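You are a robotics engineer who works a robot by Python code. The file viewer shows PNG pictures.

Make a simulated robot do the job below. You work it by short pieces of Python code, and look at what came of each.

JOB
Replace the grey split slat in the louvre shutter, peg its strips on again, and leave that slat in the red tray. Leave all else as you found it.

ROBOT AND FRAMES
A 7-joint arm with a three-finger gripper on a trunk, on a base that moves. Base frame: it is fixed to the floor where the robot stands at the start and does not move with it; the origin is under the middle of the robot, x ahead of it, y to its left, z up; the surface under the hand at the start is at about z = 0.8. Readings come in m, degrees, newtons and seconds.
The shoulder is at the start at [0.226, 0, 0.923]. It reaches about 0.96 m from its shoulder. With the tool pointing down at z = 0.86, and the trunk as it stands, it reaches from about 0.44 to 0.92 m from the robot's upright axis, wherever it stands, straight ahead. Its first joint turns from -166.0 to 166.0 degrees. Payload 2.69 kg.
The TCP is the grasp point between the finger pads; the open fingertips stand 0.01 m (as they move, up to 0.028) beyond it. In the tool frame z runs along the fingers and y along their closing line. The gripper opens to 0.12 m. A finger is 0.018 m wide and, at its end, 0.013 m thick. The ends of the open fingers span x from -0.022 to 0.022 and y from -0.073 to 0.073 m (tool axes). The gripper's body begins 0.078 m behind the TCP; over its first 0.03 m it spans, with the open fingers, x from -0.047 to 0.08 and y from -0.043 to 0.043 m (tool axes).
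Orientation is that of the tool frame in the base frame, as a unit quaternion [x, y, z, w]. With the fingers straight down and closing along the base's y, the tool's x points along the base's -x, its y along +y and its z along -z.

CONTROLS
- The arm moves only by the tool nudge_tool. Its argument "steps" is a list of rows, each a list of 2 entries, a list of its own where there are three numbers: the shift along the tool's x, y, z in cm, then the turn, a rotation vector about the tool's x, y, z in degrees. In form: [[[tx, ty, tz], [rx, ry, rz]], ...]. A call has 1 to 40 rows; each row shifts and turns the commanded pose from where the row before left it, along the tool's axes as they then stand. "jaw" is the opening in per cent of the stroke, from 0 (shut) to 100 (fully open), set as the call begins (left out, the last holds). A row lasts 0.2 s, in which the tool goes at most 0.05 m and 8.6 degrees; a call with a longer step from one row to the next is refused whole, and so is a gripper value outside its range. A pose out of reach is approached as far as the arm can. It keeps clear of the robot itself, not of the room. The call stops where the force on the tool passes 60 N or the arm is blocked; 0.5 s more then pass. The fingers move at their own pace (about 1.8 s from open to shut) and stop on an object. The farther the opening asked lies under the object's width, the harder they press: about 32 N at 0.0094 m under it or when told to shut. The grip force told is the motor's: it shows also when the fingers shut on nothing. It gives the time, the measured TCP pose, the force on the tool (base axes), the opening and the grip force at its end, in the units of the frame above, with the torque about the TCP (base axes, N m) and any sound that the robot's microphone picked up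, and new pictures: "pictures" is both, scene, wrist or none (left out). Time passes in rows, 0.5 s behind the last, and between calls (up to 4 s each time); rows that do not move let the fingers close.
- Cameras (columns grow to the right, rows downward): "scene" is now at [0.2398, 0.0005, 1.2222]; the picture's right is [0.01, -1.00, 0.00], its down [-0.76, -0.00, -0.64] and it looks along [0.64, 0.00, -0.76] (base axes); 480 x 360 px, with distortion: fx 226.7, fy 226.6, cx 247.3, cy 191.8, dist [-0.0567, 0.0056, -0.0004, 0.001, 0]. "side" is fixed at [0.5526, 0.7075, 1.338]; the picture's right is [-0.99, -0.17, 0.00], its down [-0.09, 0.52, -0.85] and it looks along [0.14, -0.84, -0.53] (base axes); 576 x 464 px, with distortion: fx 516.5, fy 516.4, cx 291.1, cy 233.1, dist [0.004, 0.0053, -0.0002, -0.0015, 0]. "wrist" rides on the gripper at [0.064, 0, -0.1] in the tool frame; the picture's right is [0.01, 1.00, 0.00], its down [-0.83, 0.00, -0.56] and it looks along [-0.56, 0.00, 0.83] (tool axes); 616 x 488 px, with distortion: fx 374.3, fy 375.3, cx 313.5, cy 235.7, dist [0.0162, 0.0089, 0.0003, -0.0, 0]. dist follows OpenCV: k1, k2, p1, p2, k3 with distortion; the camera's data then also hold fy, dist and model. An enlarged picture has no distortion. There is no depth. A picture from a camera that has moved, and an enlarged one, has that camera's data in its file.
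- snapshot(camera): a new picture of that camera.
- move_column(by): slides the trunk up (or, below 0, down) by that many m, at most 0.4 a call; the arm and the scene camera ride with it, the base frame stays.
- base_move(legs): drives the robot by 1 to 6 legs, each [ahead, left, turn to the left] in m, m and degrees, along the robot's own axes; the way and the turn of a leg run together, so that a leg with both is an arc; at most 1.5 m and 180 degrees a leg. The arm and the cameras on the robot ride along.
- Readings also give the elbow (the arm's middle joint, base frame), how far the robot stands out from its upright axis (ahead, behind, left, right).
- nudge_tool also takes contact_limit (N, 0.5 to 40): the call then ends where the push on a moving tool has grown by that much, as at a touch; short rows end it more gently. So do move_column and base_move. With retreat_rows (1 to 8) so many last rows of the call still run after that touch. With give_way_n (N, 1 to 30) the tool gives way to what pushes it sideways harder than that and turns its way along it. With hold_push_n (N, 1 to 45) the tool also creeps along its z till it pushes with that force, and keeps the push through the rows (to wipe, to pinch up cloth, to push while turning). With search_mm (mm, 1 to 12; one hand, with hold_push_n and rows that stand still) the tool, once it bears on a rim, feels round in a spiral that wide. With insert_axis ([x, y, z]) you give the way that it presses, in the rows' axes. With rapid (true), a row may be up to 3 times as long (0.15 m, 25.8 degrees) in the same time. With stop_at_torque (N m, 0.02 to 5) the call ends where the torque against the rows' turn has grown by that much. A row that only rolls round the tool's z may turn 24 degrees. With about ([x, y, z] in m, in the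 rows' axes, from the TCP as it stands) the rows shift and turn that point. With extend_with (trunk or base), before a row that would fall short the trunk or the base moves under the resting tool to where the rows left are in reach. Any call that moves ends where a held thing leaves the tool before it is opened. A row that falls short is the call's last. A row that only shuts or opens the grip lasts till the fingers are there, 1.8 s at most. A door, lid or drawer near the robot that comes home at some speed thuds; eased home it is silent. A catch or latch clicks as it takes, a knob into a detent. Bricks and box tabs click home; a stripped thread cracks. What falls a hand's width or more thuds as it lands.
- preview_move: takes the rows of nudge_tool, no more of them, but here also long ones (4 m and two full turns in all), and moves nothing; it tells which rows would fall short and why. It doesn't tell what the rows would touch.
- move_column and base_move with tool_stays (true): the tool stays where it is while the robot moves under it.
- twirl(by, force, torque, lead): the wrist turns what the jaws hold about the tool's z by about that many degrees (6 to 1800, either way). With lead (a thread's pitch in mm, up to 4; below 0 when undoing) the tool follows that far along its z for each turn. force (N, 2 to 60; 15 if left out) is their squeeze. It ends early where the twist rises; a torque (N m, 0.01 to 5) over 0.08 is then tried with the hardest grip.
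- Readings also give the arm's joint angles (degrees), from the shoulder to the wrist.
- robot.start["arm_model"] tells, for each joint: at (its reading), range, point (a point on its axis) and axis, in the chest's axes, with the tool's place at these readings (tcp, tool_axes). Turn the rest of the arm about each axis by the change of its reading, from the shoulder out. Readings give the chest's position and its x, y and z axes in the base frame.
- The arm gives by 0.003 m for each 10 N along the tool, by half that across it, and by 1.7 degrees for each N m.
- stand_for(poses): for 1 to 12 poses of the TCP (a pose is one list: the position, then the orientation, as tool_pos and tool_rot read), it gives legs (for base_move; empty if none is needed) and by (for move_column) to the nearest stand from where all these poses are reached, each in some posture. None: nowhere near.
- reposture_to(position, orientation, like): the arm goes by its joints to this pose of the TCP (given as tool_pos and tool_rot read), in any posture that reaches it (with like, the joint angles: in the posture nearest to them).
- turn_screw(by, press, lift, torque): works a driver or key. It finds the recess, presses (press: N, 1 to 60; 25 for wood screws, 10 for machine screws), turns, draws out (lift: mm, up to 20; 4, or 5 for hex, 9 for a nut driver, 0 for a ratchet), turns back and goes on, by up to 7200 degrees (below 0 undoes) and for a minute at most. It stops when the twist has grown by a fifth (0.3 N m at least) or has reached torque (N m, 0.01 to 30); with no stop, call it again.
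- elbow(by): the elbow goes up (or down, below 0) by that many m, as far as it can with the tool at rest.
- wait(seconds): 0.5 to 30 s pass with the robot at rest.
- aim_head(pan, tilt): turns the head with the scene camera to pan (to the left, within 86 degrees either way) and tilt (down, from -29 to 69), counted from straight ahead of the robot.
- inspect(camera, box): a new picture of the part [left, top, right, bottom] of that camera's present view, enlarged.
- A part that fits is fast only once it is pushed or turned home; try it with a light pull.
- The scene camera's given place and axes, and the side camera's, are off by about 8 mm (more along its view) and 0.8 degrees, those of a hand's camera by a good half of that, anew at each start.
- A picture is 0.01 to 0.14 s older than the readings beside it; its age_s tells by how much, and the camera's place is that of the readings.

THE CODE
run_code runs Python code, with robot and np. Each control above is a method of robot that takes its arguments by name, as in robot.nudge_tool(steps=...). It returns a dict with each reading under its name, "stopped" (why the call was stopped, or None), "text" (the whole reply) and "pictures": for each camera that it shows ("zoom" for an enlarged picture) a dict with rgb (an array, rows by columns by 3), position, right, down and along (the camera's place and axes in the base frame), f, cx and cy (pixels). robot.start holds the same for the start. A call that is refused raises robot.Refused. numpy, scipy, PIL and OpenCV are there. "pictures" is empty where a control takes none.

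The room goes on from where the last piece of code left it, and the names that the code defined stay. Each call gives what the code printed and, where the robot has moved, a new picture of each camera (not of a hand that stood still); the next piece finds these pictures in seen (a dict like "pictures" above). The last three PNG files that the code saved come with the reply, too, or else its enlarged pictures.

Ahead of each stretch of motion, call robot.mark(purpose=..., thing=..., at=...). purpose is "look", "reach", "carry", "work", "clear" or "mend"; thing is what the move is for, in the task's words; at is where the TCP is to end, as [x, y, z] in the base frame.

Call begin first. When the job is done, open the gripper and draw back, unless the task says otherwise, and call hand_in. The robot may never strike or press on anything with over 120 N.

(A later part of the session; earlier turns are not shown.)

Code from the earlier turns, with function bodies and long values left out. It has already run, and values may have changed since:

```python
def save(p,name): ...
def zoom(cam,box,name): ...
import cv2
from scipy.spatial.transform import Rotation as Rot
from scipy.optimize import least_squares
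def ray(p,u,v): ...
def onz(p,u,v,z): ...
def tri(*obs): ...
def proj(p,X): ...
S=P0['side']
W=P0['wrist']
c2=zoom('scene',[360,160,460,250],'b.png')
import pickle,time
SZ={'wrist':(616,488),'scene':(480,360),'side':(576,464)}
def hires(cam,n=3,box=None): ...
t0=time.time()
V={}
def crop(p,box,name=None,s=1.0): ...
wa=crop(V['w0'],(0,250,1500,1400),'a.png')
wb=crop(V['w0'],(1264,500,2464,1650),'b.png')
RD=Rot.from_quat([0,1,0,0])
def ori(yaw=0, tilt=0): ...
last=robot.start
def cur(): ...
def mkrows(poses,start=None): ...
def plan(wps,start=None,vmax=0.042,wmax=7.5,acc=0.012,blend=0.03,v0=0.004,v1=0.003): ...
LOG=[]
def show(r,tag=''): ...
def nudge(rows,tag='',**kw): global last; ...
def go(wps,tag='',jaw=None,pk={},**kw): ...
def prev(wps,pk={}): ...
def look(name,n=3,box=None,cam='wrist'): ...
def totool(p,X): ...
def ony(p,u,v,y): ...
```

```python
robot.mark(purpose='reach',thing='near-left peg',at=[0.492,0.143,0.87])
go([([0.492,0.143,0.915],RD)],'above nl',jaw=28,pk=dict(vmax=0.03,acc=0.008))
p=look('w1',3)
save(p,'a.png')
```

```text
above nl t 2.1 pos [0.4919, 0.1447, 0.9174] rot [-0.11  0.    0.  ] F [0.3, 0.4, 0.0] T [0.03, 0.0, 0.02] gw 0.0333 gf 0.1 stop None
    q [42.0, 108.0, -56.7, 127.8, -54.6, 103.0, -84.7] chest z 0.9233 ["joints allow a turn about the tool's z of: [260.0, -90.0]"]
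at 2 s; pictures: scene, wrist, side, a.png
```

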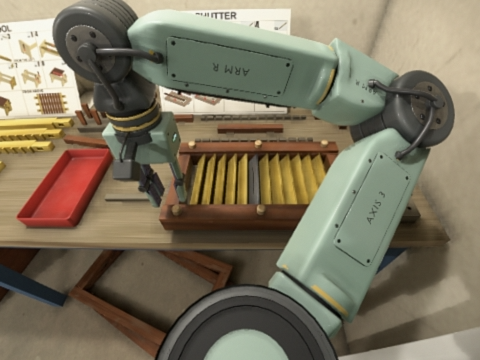

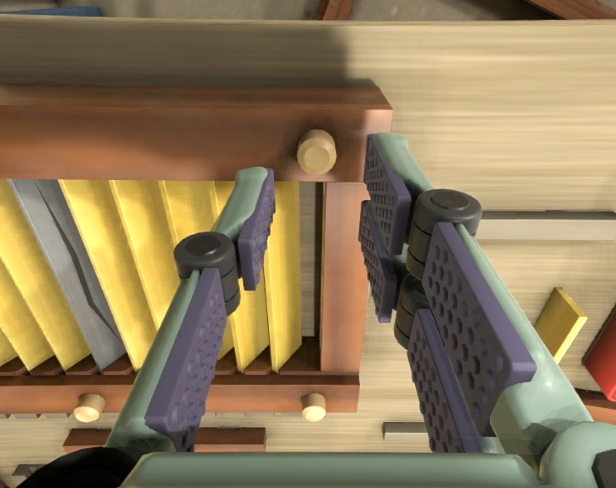

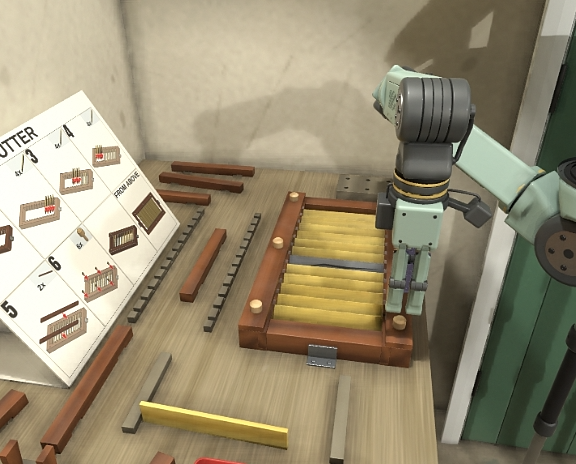

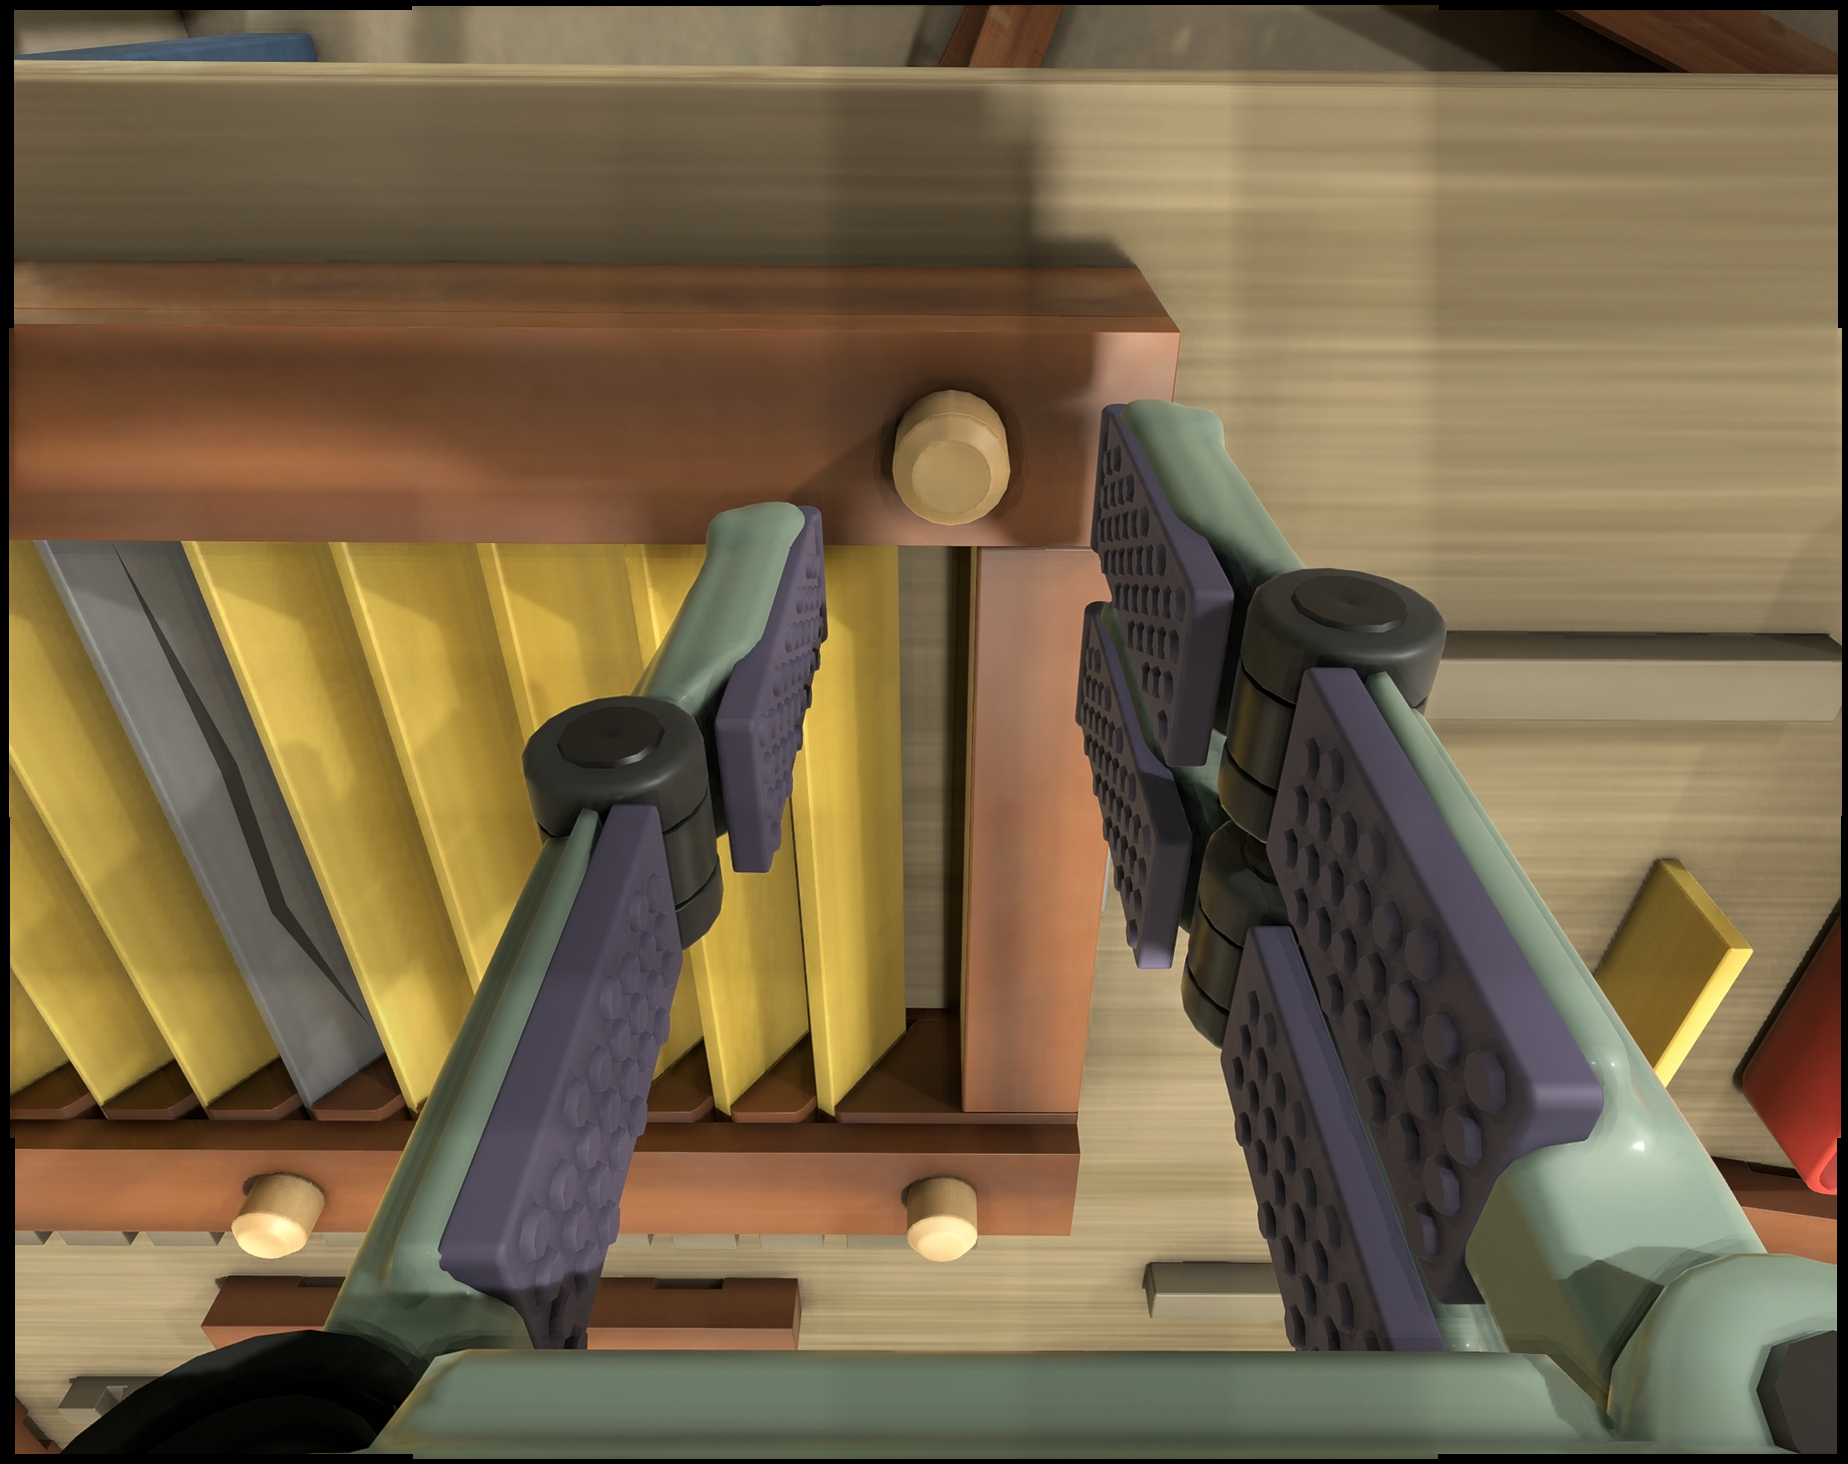

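```python
r=robot.snapshot(camera='wrist'); print(r.keys()); print(r['text'])
def camR(p): 
    M=np.stack([p['right'],p['down'],p['along']],1); return Rot.from_matrix(M)
Rm=RD.inv()*camR(W); tm=RD.inv().apply(W['position']-np.array(robot.start['tool_pos']))
print(tm,Rm.as_matrix())
def toolpose(p):
    R=camR(p)*Rm.inv(); return p['position']-R.apply(tm),R
for pp in (last['pictures'].get('wrist'),V['w1'],r['pictures']['wrist']):
    if pp: 
        a,b=toolpose(pp);print(a,np.degrees((b*RD.inv()).as_rotvec()))
```

```text
dict_keys(['stopped', 'text', 'taken', 'pictures'])
taken
[ 0.0661 -0.0019 -0.1008] [[ 0.0067 -0.8312 -0.556 ]
 [ 1.      0.0064  0.0026]
 [ 0.0014 -0.556   0.8312]]
[0.4922 0.1449 0.9154] [-0.0432 -0.0813 -0.1221]
[0.4922 0.1449 0.9154] [-0.0432 -0.0813 -0.1221]
at 2 s; pictures: none, as the robot has not moved
```

```python
w1=V['w1'];s0=V['s0']
OBS={
 'nc_top':[(wa,1378,109),(w1,1180,332),(s0,1565,977)],
 'nc_bot':[(wa,1365,65),(w1,1138,267),(s0,1547,1092)],
 'nc_in':[(wa,1369,289),(s0,1430,962)],
 'fc_in':[(wa,1339,899),(w1,1080,1154),(s0,817,889)],
 'fc_out':[(wa,1335,994),(w1,1071,1235),(s0,693,876)],
 'rail_f':[(wa,1338,866),(w1,1078,1112),(s0,836,914)],
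 'rail_fi':[(wa,1232,864),(w1,964,1111),(s0,855,847)],
 'p_nl':[(wa,1199,217),(w1,951,477),(s0,1500,842)],
 'p_nm':[(wa,322,205),(s0,1495,504)],
 'p_fl':[(wa,1209,977),(w1,941,1240),(s0,781,763)],
 'p_fm':[(wa,580,973),(w1,266,1237),(s0,892,448)],
 'sl_a':[(wb,680,440),(w1,1752,950),(s0,938,1415)],
 'sl_b':[(wb,662,440),(w1,1733,949),(s0,942,1397)],
 'sl_c':[(wb,503,909),(s0,202,1272)],
 'sl_d':[(wb,488,909),(s0,213,1255)],
 'bf1':[(wb,169,895),(w1,1153,1316),(s0,307,1012)],
 'bn1':[(wb,241,222),(s0,1200,1127)],
 'bn2':[(wb,245,164),(s0,1258,1132)],
 'bn3':[(wb,739,225),(s0,1150,1537)],
 'bn4':[(wb,755,166),(s0,1222,1547)],
}
FING=[(wa,540,515,(0.009,-0.06,0.01)),(wa,591,700,(-0.009,-0.06,0.01)),(wb,800,122,(0.022,0.06,0.01)),(wb,738,328,(0.004,0.06,0.01)),(wb,707,408,(-0.004,0.06,0.01)),(wb,659,578,(-0.022,0.06,0.01))]
CAL={'wrist':np.zeros(6),'side':np.zeros(6),'scene':np.zeros(6)}
def fix(p,c=None):
    c=CAL[p['cam']] if c is None else c
    R=camR(p);q=dict(p);q['position']=p['position']+R.apply(c[:3]);M=(R*Rot.from_rotvec(c[3:])).as_matrix()
    q['right'],q['down'],q['along']=M.T;return q
def bundle(OBS,FING,samez=(),verbose=True,fs=0.0008):
    names=list(OBS);X0=np.array([tri(*OBS[n])[0] for n in names])
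    def res(x):
        c={'wrist':x[:6],'side':x[6:12],'scene':x[12:18]};X=x[18:].reshape(-1,3);o=[]
        for n,Xn in zip(names,X):
            for p,u,v in OBS[n]: o+=list((proj(fix(p,c[p['cam']]),Xn)[0]-[u,v])/2.0)
        for p,u,v,xt in FING:
            tp,R=toolpose(p);oo,d=ray(fix(p,c['wrist']),u,v);e=tp+R.apply(xt)-oo;o+=list((e-d*(e@d))/fs)
        for g in samez:
            z=np.array([X[names.index(n),2] for n in g]);o+=list((z-z.mean())/0.0002)
        o+=list(x[:3]/0.003)+list(x[3:6]/0.006)+list(x[6:9]/0.008)+list(x[9:12]/0.014)+list(x[12:15]/0.008)+list(x[15:18]/0.014)
        return np.array(o)
    s=least_squares(res,np.r_[np.zeros(18),X0.ravel()],x_scale=0.001)
    x=s.x;CAL['wrist'],CAL['side'],CAL['scene']=x[:6],x[6:12],x[12:18]
    X=dict(zip(names,x[18:].reshape(-1,3)))
    if verbose:
        print('cost',s.cost,len(s.fun));print({k:(np.round(v[:3]*1000,1),np.round(np.degrees(v[3:]),2)) for k,v in CAL.items()})
        for n in names: print(n,X[n],[np.round(proj(fix(p),X[n])[0]-[u,v],1).tolist() for p,u,v in OBS[n]])
    return X
SZG=[('nc_top','nc_in','fc_in','fc_out'),('p_nl','p_nm','p_fl','p_fm'),('sl_a','sl_b','sl_c','sl_d'),('bf1','bn1','bn2','bn3','bn4'),('rail_f','rail_fi')]
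X=bundle(OBS,FING,SZG)
def onyt(p,u,v,y):
    o,d=ray(fix(p),u,v);tp,R=toolpose(p);o=R.inv().apply(o-tp);d=R.inv().apply(d);return o+d*(y-o[1])/d[1]
def onxt(p,u,v,x):
    o,d=ray(fix(p),u,v);tp,R=toolpose(p);o=R.inv().apply(o-tp);d=R.inv().apply(d);return o+d*(x-o[0])/d[0]
for a in FING: print(onyt(a[0],a[1],a[2],a[3][1]))
print(onxt(w1,821,510,0.009),onxt(w1,827,638,-0.009),onxt(w1,1103,407,0.022),onxt(w1,1091,545,0.004),onxt(w1,1085,604,-0.004),onxt(w1,1076,720,-0.022))
```

```text
cost 18.80412819326488 159
{'wrist': (array([-1.8,  0.1,  2.3]), array([0.06, 0.61, 0.03])), 'side': (array([ 1.2, -3.1,  6.2]), array([-0.48,  0.19, -0.12])), 'scene': (array([-0., -0.,  0.]), array([ 0.,  0., -0.]))}
nc_top [0.4743 0.179  0.8415] [[1.5, -0.3], [-0.8, -0.3], [-0.7, -0.8]]
nc_bot [0.4743 0.1794 0.7983] [[0.9, -1.6], [-0.1, -0.6], [-2.9, -1.3]]
nc_in [0.5099 0.1791 0.8414] [[1.0, -0.7], [-0.8, -1.8]]
fc_in [0.6781 0.18   0.8415] [[0.3, -0.1], [-0.2, -0.6], [-0.4, -0.2]]
fc_out [0.7136 0.1804 0.8415] [[0.4, -0.5], [0.1, -1.3], [-1.1, -1.1]]
rail_f [0.6732 0.18   0.8328] [[0.2, -1.8], [-0.5, -0.2], [-1.6, 0.0]]
rail_fi [0.6732 0.151  0.8327] [[0.5, -0.5], [0.7, 0.4], [0.1, -1.9]]
p_nl [0.4923 0.1442 0.8543] [[1.3, 2.3], [-2.1, -1.6], [0.2, 3.1]]
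p_nm [ 0.4916 -0.0249  0.8542] [[-0.2, 1.8], [2.8, 0.6]]
p_fl [0.6954 0.1448 0.8542] [[-0.2, 1.5], [-0.8, 0.4], [1.2, 2.3]]
p_fm [ 0.6946 -0.0234  0.8541] [[0.6, 1.1], [-0.9, 1.9], [2.2, 1.5]]
sl_a [0.617  0.3327 0.8303] [[0.3, 1.2], [0.4, -0.2], [0.6, -0.6]]
sl_b [0.6169 0.328  0.8303] [[0.3, 0.6], [-0.3, 0.4], [0.8, 0.1]]
sl_c [0.7981 0.3237 0.8303] [[-0.5, -0.1], [-0.1, 0.5]]
sl_d [0.7976 0.3186 0.8304] [[-1.0, -1.1], [-0.5, 0.7]]
bf1 [0.8159 0.2194 0.8097] [[-0.3, -1.6], [-0.3, -0.2], [-1.0, 0.2]]
bn1 [0.5665 0.2182 0.8096] [[1.1, -0.1], [-0.0, -1.6]]
bn2 [0.5511 0.2175 0.8096] [[0.8, -0.1], [-0.1, -1.2]]
bn3 [0.5666 0.3416 0.8096] [[-1.2, 1.5], [1.3, 1.3]]
bn4 [0.5506 0.3411 0.8096] [[-0.2, 0.2], [0.2, 0.2]]
[ 0.0089 -0.06    0.0101]
[-0.0089 -0.06    0.0099]
[0.022  0.06   0.0105]
[0.0043 0.06   0.0097]
[-0.004   0.06    0.0103]
[-0.0219  0.06    0.0091]
[ 0.009  -0.0167  0.0276] [-0.009  -0.0168  0.0278] [0.022  0.0163 0.0277] [0.004  0.0167 0.0289] [-0.004   0.0165  0.0283] [-0.022   0.0168  0.0282]
at 2 s; pictures: none, as the robot has not moved
```

```python
def cur():
    p=robot.snapshot(camera='wrist')['pictures']['wrist']; return toolpose(p)
def rest():
    a,b=cur(); print('   rest',a,np.round(np.degrees((b*RD.inv()).as_rotvec()),2)); return a,b
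Z=[[0,0,0],[0,0,0]]
go([([0.4922,0.1440,0.8712],RD)],'down nl',pk=dict(vmax=0.015,acc=0.005,v1=0.002))
rest()
```

```text
down nl t 3.6 pos [0.4923, 0.1421, 0.8741] rot [-0.11 -0.11  0.11] F [-0.1, 1.1, 0.3] T [-0.01, -0.03, -0.01] gw 0.0333 gf 0.1 stop None
    q [42.5, 104.7, -61.6, 132.5, -59.7, 99.8, -83.7] chest z 0.9233 ["joints allow a turn about the tool's z of: [260.0, -90.0]"]
   rest [0.4926 0.1452 0.8724] [ 0.09 -0.02 -0.09]
at 4 s; pictures: scene, wrist, side
```

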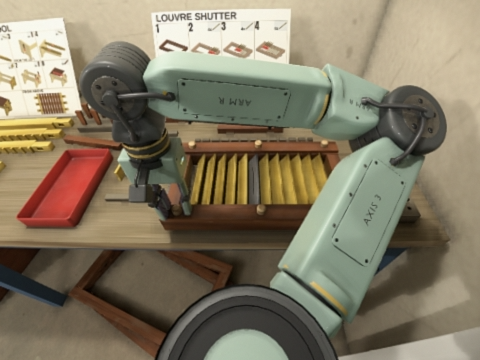

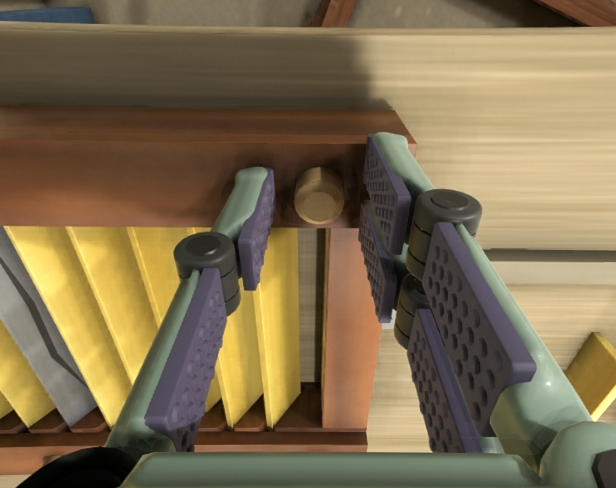

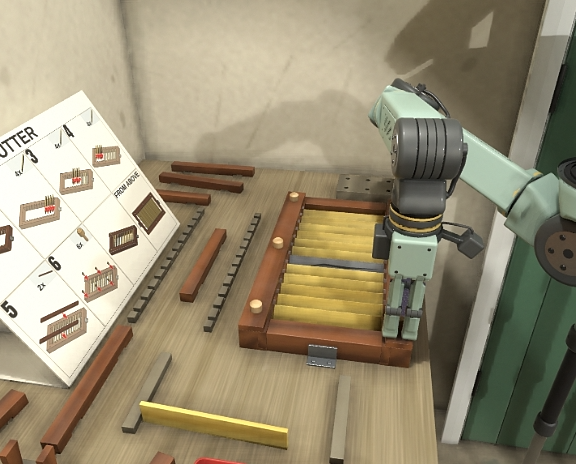

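```python
p=look('w2',3,(150,80,520,460)); save(p,'a.png')
for tag,r in LOG: print(tag,r['tool_pos'],r['tool_rot'],r['robot x, y, heading'],r['chest position'])
print(toolpose(p)[0])
```

```text
above nl [0.4919, 0.1447, 0.9174] [0.0, 1.0, -0.001, 0.0] [0.0025, -0.0022, -0.0] [0.1264, 0.0009, 0.9233]
down nl [0.4923, 0.1421, 0.8741] [-0.001, 1.0, -0.001, 0.001] [0.0025, -0.0022, -0.0] [0.1264, 0.0009, 0.9233]
[0.4926 0.1452 0.8724]
at 4 s; pictures: a.png
```

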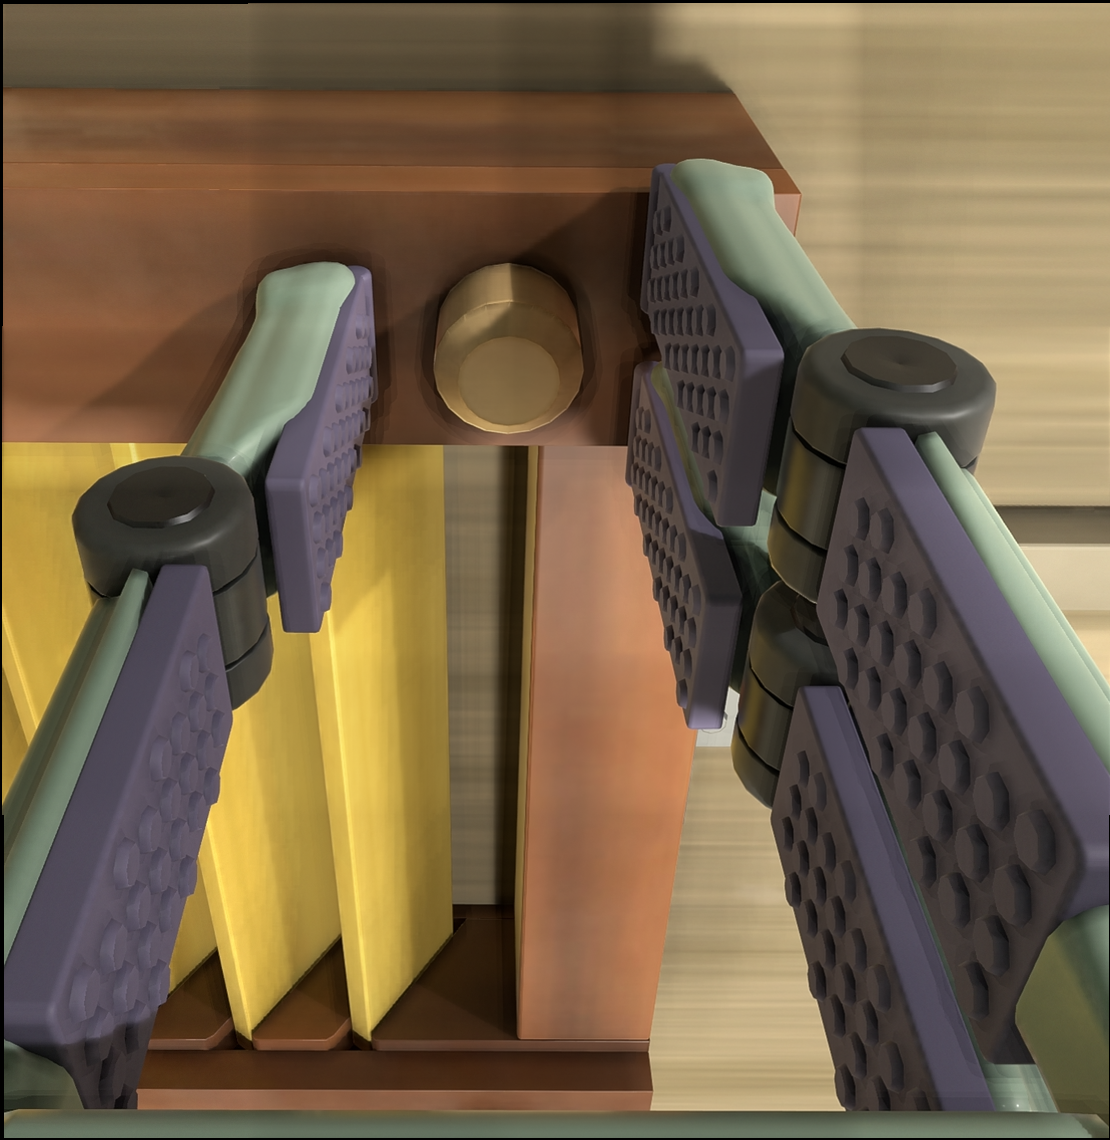

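```python
w2=V['w2']
for n,uv in dict(nc_top=(801,194),nc_bot=(735,93),p_nl=(509,381),rail_f=(649,1040),rail_fi=(518,1038),fc_in=(653,1092)).items():
    print(n,proj(fix(w2),X[n])[0]-uv, onz(fix(w2),*uv,X[n][2])-X[n])
```

```text
nc_top [-9.3984 -5.5207] [0.0007 0.0012 0.    ]
nc_bot [-7.1469 -3.7217] [0.0005 0.0012 0.    ]
p_nl [-8.966  -9.3154] [0.0013 0.0011 0.    ]
rail_f [-3.1254 -4.8718] [0.002  0.0009 0.    ]
rail_fi [-1.0392 -2.9023] [0.0012 0.0003 0.    ]
fc_in [-4.0663 -6.1902] [0.0026 0.0011 0.    ]
at 4 s; pictures: none, as the robot has not moved
```

```python
CMD=[np.array([0.4922,0.1440,0.8712]),Rot.from_rotvec(np.radians([0.043,0.081,0.122]))*RD]
def cur(): return CMD[0].copy(),CMD[1]
def meas():
    p=robot.snapshot(camera='wrist')['pictures']['wrist']; a,b=toolpose(p); return a,b
def nudge(rows,tag='',**kw):
    global last
    r=robot.nudge_tool(steps=rows,**kw); last=r
    p,R=cur()
    for s,w in rows:
        p=p+R.apply(np.array(s)/100);R=R*Rot.from_rotvec(np.radians(w))
    CMD[0],CMD[1]=p,R
    a,b=meas()
    LOG.append((tag,dict({k:v for k,v in r.items() if k!='pictures'},cmd=(p,R),cam=(a,b)))); show(r,tag)
    print('    cmd',p,'read-cmd',np.round((np.array(r['tool_pos'])-p)*1000,1),'cam-cmd',np.round((a-p)*1000,1),np.round(np.degrees((b*R.inv()).as_rotvec()),2))
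    return r
def look(name,n=3,box=None,cam='wrist'):
    p=hires(cam,n,box);p['cmd']=cur();p['gw']=last['grip_width'];V[name]=p;return p
V['w2']['cmd']=cur()
robot.mark(purpose='work',thing='near-left peg: pull it out',at=[0.4922,0.144,0.915])
nudge([Z],'grip',jaw=0)
go([([0.4922,0.144,0.915],RD)],'pull',pk=dict(vmax=0.01,acc=0.002,v0=0.002,v1=0.003))
```

```text
grip t 4.6 pos [0.4923, 0.142, 0.874] rot [-0.11 -0.11  0.11] F [-0.3, 0.4, -0.8] T [-0.02, 0.0, 0.02] gw 0.0167 gf 32.3 stop None
    q [42.5, 104.8, -61.6, 132.5, -59.7, 99.8, -83.7] chest z 0.9233 ['mean force: [0.42, -0.33, 0.03]', "joints allow a turn about the tool's z of: [260.0, -90.0]"]
    cmd [0.4922 0.144  0.8712] read-cmd [ 0.1 -2.   2.8] cam-cmd [0.4 1.1 1.1] [ 0.01 -0.09 -0.22]
pull t 6.6 pos [0.4911, 0.1421, 0.9151] rot [-0.11 -0.11  0.11] F [0.3, -0.7, 0.1] T [-0.01, -0.01, 0.0] gw 0.0167 gf 31.8 stop None
    q [41.9, 107.5, -56.5, 128.1, -54.8, 103.3, -84.3] chest z 0.9233 ["joints allow a turn about the tool's z of: [260.0, -90.0]", 'heard: pop']
    cmd [0.4922 0.144  0.915 ] read-cmd [-1.1 -1.9  0.1] cam-cmd [-0.1 -0.3 -0.4] [ 0.   -0.21  0.03]
at 7 s; pictures: scene, wrist, side
```

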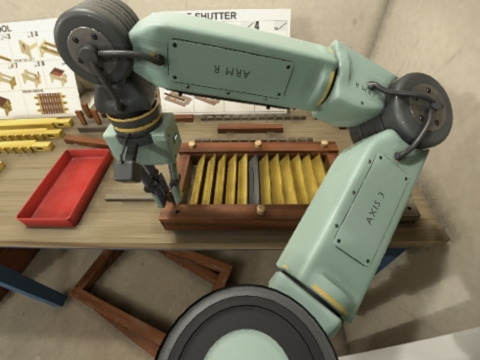

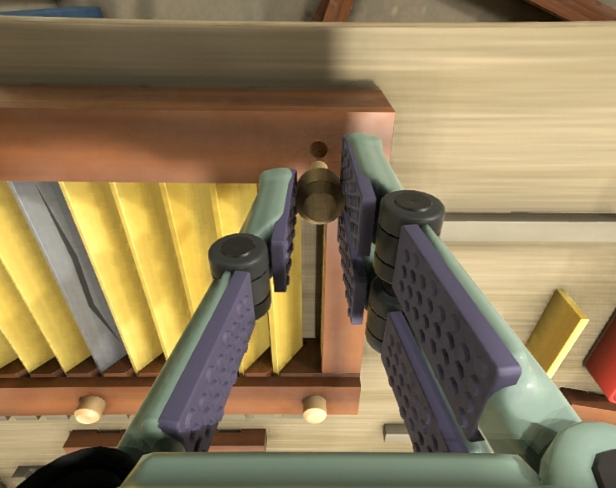

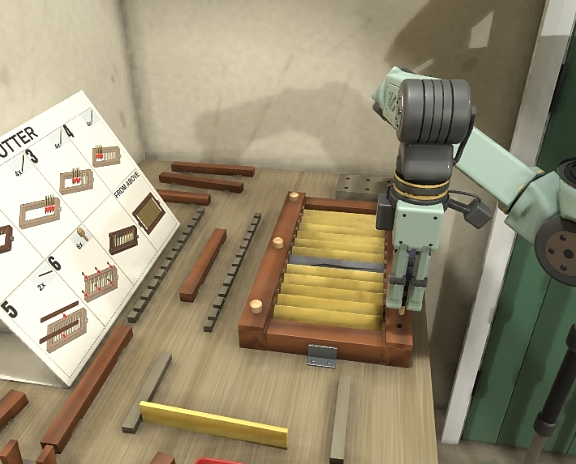

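```python
def zl(name,cam,box,fn=None):
    p=dict(robot.inspect(camera=cam,box=box)['pictures']['zoom']);p['cam']=cam;p['cmd']=cur();V[name]=p
    if fn: save(p,fn)
    return p
zl('w3','wrist',[260,130,380,230],'a.png')
zl('s3','side',[360,275,440,345],'b.png')
zl('c3','scene',[360,160,440,230],'c.png')
```

```text
at 7 s; pictures: a.png, b.png, c.png
```

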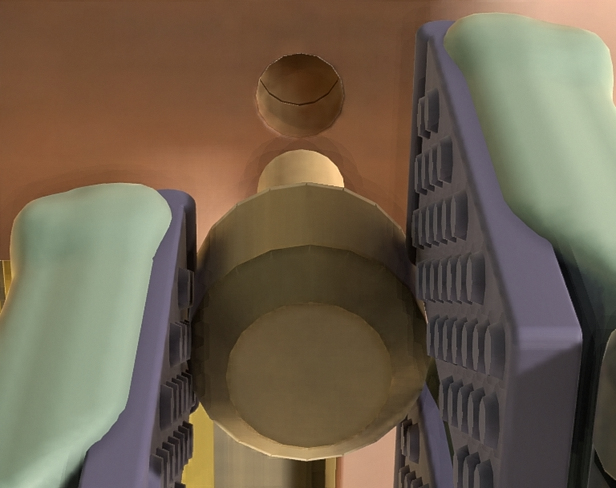

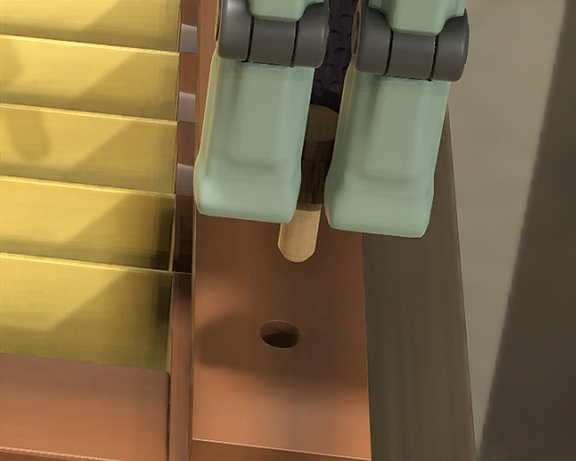

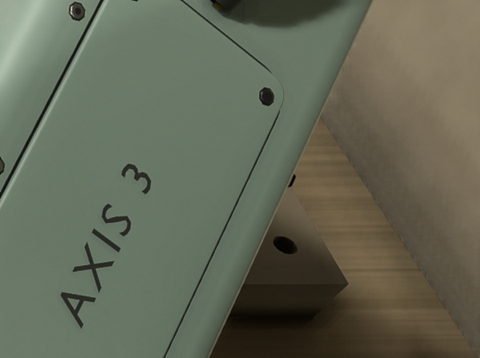

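```python
def onY(p,u,v,y):
    o,d=ray(p,u,v); return o+d*(y-o[1])/d[1]
def onX(p,u,v,x):
    o,d=ray(p,u,v); return o+d*(x-o[0])/d[0]
s3f=fix(V['s3'])
print('hole',onz(s3f,280,333,0.8415),onz(s3f,260,333,0.8415),onz(s3f,300,335,0.8415))
print('tip',onY(s3f,297,252,0.144),onY(s3f,296,262,0.144+0.003),'head bottom',onY(s3f,305,210,0.144+0.009))
print('shank',onY(s3f,279,235,0.144),onY(s3f,318,238,0.144))
w3=V['w3']
def onzt(p,u,v,z):
    o,d=ray(fix(p),u,v);tp,R=toolpose(p);o=R.inv().apply(o-tp);d=R.inv().apply(d);return o+d*(z-o[2])/d[2]
print('head top centre in tool',onzt(w3,309,376,0.017),onxt(w3,309,376,0))
print('hole',onz(fix(w3),300,95,0.8415),onz(fix(w3),256,95,0.8415),onz(fix(w3),344,95,0.8415))
s0f=fix(s0)
# block: top front edge and bottom front edge
print(onz(s0f,1183,246,0.798), onY(s0f,1184,206,onz(s0f,1183,246,0.798)[1]))
c2['cam']='scene'
for z in (0.82,0.823,0.826):
    print(z,[onz(s0f,u,v,z) for u,v in [(1240,145),(1341,153),(1444,160),(1232,190),(1337,198),(1442,206)]])
    print('  scene',[onz(c2,u,v,z) for u,v in [(194,127),(229,190),(148,190)]])
prev([([0.50,0.12,0.925],RD),([0.60,-0.33,0.925],RD),([0.60,-0.35,0.90],RD)])
```

```text
hole [0.4919 0.1444 0.8415] [0.496  0.1452 0.8415] [0.4877 0.1443 0.8415]
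tip [0.4909 0.144  0.8639] [0.4911 0.147  0.8637] head bottom [0.4916 0.153  0.8828]
shank [0.4951 0.144  0.8679] [0.4871 0.144  0.8683]
head top centre in tool [-0.0005  0.0003  0.017 ] [0.     0.0003 0.0161]
hole [0.493  0.1445 0.8415] [0.493  0.1402 0.8415] [0.4929 0.1488 0.8415]
[ 0.6178 -0.2874  0.798 ] [ 0.6183 -0.2874  0.8175]
0.82 [array([ 0.5988, -0.3451,  0.82  ]), array([ 0.5539, -0.3449,  0.82  ]), array([ 0.5087, -0.3459,  0.82  ]), array([ 0.5989, -0.301 ,  0.82  ]), array([ 0.5538, -0.3014,  0.82  ]), array([ 0.5091, -0.3017,  0.82  ])]
  scene [array([ 0.5798, -0.3613,  0.82  ]), array([ 0.5322, -0.3606,  0.82  ]), array([ 0.532 , -0.3138,  0.82  ])]
0.823 [array([ 0.5985, -0.339 ,  0.823 ]), array([ 0.5539, -0.3389,  0.823 ]), array([ 0.5089, -0.3398,  0.823 ]), array([ 0.5986, -0.2952,  0.823 ]), array([ 0.5538, -0.2956,  0.823 ]), array([ 0.5094, -0.2959,  0.823 ])]
  scene [array([ 0.5773, -0.3586,  0.823 ]), array([ 0.5301, -0.3579,  0.823 ]), array([ 0.5298, -0.3115,  0.823 ])]
0.826 [array([ 0.5982, -0.333 ,  0.826 ]), array([ 0.5539, -0.3328,  0.826 ]), array([ 0.5092, -0.3338,  0.826 ]), array([ 0.5984, -0.2894,  0.826 ]), array([ 0.5538, -0.2897,  0.826 ]), array([ 0.5096, -0.2901,  0.826 ])]
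  scene [array([ 0.5747, -0.3559,  0.826 ]), array([ 0.5279, -0.3552,  0.826 ]), array([ 0.5276, -0.3091,  0.826 ])]
17 every row is in reach
at 7 s; pictures: scene, wrist, side
```

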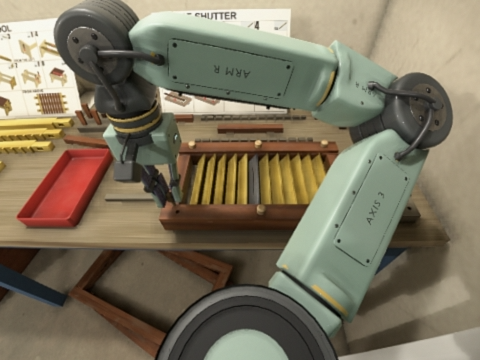

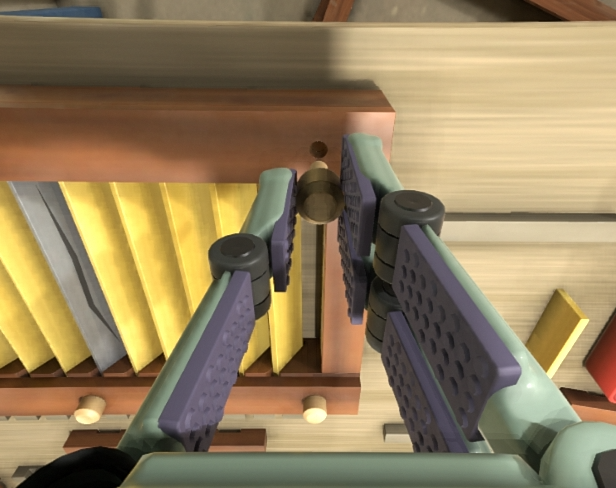

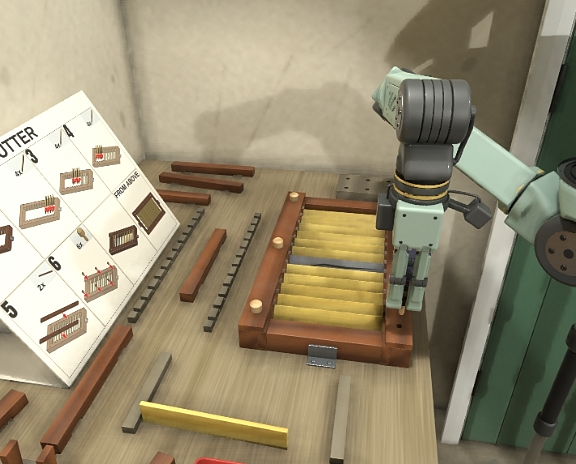

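```python
sz=zl('sw','side',[400,320,576,464],'a.png')
cz=zl('cw','scene',[300,160,480,360],'b.png')
cz2=zl('cw2','scene',[280,0,480,180],'c.png')
Sf=dict(S);Sf['cam']='side';Sf=fix(Sf)
print(onz(Sf,445,441,0),onz(Sf,500,455,0),onz(Sf,143,160,0.798),onz(Sf,416,179,0.798))
```

```text
[ 0.2577 -0.3197  0.    ] [ 0.1051 -0.2994  0.    ] [ 1.1099 -0.4042  0.798 ] [ 0.4433 -0.4153  0.798 ]
at 7 s; pictures: a.png, b.png, c.png
```

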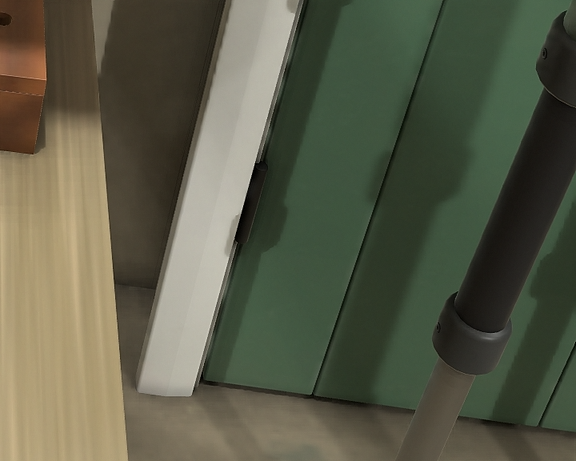

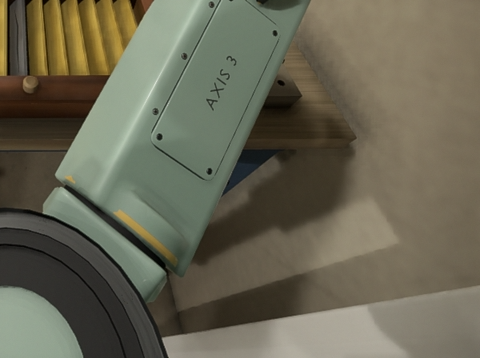

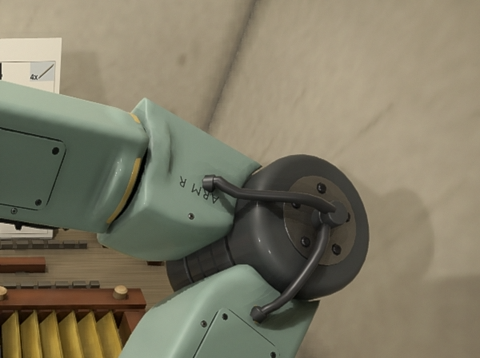

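```python
f=fix(V['sw'])
print('wall/floor',onz(f,120,285,0),onz(f,152,289,0),'frame',onz(f,137,391,0),onz(f,192,396,0),'door',onz(f,205,384,0),onz(f,540,428,0))
print('scene wall/floor',onz(V['cw'],176,305,0),onz(V['cw'],182,330,0), 'table corner',onz(V['cw'],355,139,0.798))
for tag,r in LOG: pass
print(last['elbow'],last['joint angles'],last['stands out'])
AM=robot.start['arm_model']
def fk(q,chest=None):
    chest=np.array(last['chest position']) if chest is None else chest
    T=np.eye(4);pts=[]
    for i in range(7):
        a=np.array(AM['axis'][i]);a=a/np.linalg.norm(a);p=np.array(AM['point'][i])
        pts.append(T[:3,:3]@p+T[:3,3]+chest)
        R=Rot.from_rotvec(a*np.radians(q[i]-AM['at'][i])).as_matrix()
        Ti=np.eye(4);Ti[:3,:3]=R;Ti[:3,3]=p-R@p;T=T@Ti
    tcp=T[:3,:3]@np.array(AM['tcp'])+T[:3,3]+chest
    return tcp,Rot.from_matrix(T[:3,:3]@np.array(AM['tool_axes']).T),np.array(pts)
t,R,pts=fk(last['joint angles']);print(t,R.as_quat());print(pts)
rng=np.array(AM['range'])
def ik(p,R,q0,w=1e-3,extra=None):
    def res(q):
        t,Q,pts=fk(q);o=list((t-p)*100)+list((Q*R.inv()).as_rotvec()*30)+list((q-q0)*w)
        if extra: o+=extra(q,pts)
        return o
    s=least_squares(res,np.clip(q0,rng[:,0]+.01,rng[:,1]-.01),bounds=(rng[:,0],rng[:,1]));return s.x,np.linalg.norm(s.fun[:6])
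q=np.array(last['joint angles'])
for y in np.linspace(0.144,-0.35,8):
    x=0.492+(0.144-y)/0.494*0.06
    q,e=ik(np.array([x,y,0.92]),RD,q);print(round(y,3),np.round(q),round(e,3),fk(q)[2][3])
```

```text
wall/floor [ 0.2776 -0.4322  0.    ] [ 0.247  -0.4327  0.    ] frame [ 0.2701 -0.3134  0.    ] [ 0.2206 -0.3166  0.    ] door [ 0.2074 -0.3316  0.    ] [-0.0862 -0.3358  0.    ]
scene wall/floor [ 0.3767 -0.4611  0.    ] [ 0.3215 -0.4611  0.    ] table corner [ 0.4622 -0.4331  0.798 ]
[0.4955, -0.203, 1.0494] [41.9, 107.5, -56.5, 128.1, -54.8, 103.3, -84.3] [0.574, 0.306, 0.306, 0.306]
[0.4916 0.144  0.9169] [-0.0002  1.     -0.0008  0.0003]
[[ 0.2264  0.0009  1.0233]
 [ 0.2264  0.0009  0.9233]
 [ 0.3031 -0.0679  0.9558]
 [ 0.4973 -0.2026  1.0502]
 [ 0.5152 -0.0928  1.0963]
 [ 0.4915  0.1444  1.1523]
 [ 0.4915  0.1443  1.0823]]
0.144 [ 42. 108. -56. 128. -55. 104. -84.] 0.0 [ 0.4969 -0.2024  1.0512]
0.073 [ 52. 102. -52. 130. -55. 109. -92.] 0.0 [ 0.461  -0.2582  1.0165]
0.003 [  63.   96.  -49.  130.  -56.  115. -102.] 0.0 [ 0.4141 -0.302   0.9854]
-0.068 [  75.   97.  -51.  128.  -58.  115. -118.] 0.0 [ 0.343  -0.3357  0.9864]
-0.138 [  85.   97.  -54.  123.  -62.  115. -133.] 0.0 [ 0.2853 -0.3501  0.9882]
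-0.209 [  91.   98.  -57.  116.  -67.  115. -147.] 0.0 [ 0.2474 -0.3539  0.9905]
-0.279 [  95.   98.  -60.  108.  -72.  115. -161.] 0.0 [ 0.2288 -0.3541  0.9931]
-0.35 [  95.   99.  -63.   97.  -77.  115. -172.] 0.482 [ 0.2272 -0.3538  0.9946]
at 7 s; pictures: none, as the robot has not moved
```

```python
r=robot.preview_move(steps=mkrows([([0.55,-0.35,0.90],RD)])); print({k:v for k,v in r.items() if k!='pictures'})
def ikc(p,R,q0,chest,extra=None,w=1e-4):
    def res(q):
        t,Q,pts=fk(q,chest);o=list((t-p)*100)+list((Q*R.inv()).as_rotvec()*30)+list((q-q0)*w)
        if extra: o+=extra(q,pts)
        return o
    s=least_squares(res,np.clip(q0,rng[:,0]+.01,rng[:,1]-.01),bounds=(rng[:,0],rng[:,1]));return s.x,np.linalg.norm(s.fun[:6])
ch0=np.array(last['chest position'])
for dz in (0,0.11):
  for tgt in ([0.492,0.144,0.915],[0.509,-0.35,0.90]):
    print('dz',dz,tgt)
    q=np.array(last['joint angles'])
    for q3 in (-90,-70,-50,-35,-20,0,20,35,50,70):
        best=None
        az=-np.degrees(np.arctan2(tgt[1],tgt[0]-0.226))
        q0=np.array([az-q3,110,q3,115,q3,100,-az-90.])
        q0[6]=-20-az+ (q3+0)*0.0
        for q7 in (-150,-90,-30,30):
            q0[6]=q7
            qq,e=ikc(np.array(tgt),RD,q0,ch0+[0,0,dz],lambda q,pts:[(q[2]-q3)*0.1])
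            e+=abs(qq[2]-q3)*0.1
            if best is None or e<best[1]: best=(qq,e)
            if e<0.01:break
        qq,e=best
        if e<0.05: print('  ',np.round(qq),fk(qq,ch0+[0,0,dz])[2][3])
```

```text
{'stopped': None, 'text': 'every row is in reach', 'every row is in reach': ''}
dz 0 [0.492, 0.144, 0.915]
dz 0 [0.509, -0.35, 0.9]
   [  -4.  106.   70.  104. -111. -105. -106.] [ 0.5712 -0.0088  1.0323]
dz 0.11 [0.492, 0.144, 0.915]
   [ 42.  97. -70. 138. -70.  98. -81.] [ 0.5131 -0.2122  1.0906]
   [-99.  97.  70. 138.  70.  98. 138.] [0.2061 0.3575 1.0907]
dz 0.11 [0.509, -0.35, 0.9]
   [  -2.   84.   70.  112.  -92. -111. -109.] [ 0.5865 -0.0209  1.0063]
at 7 s; pictures: scene, wrist, side
```

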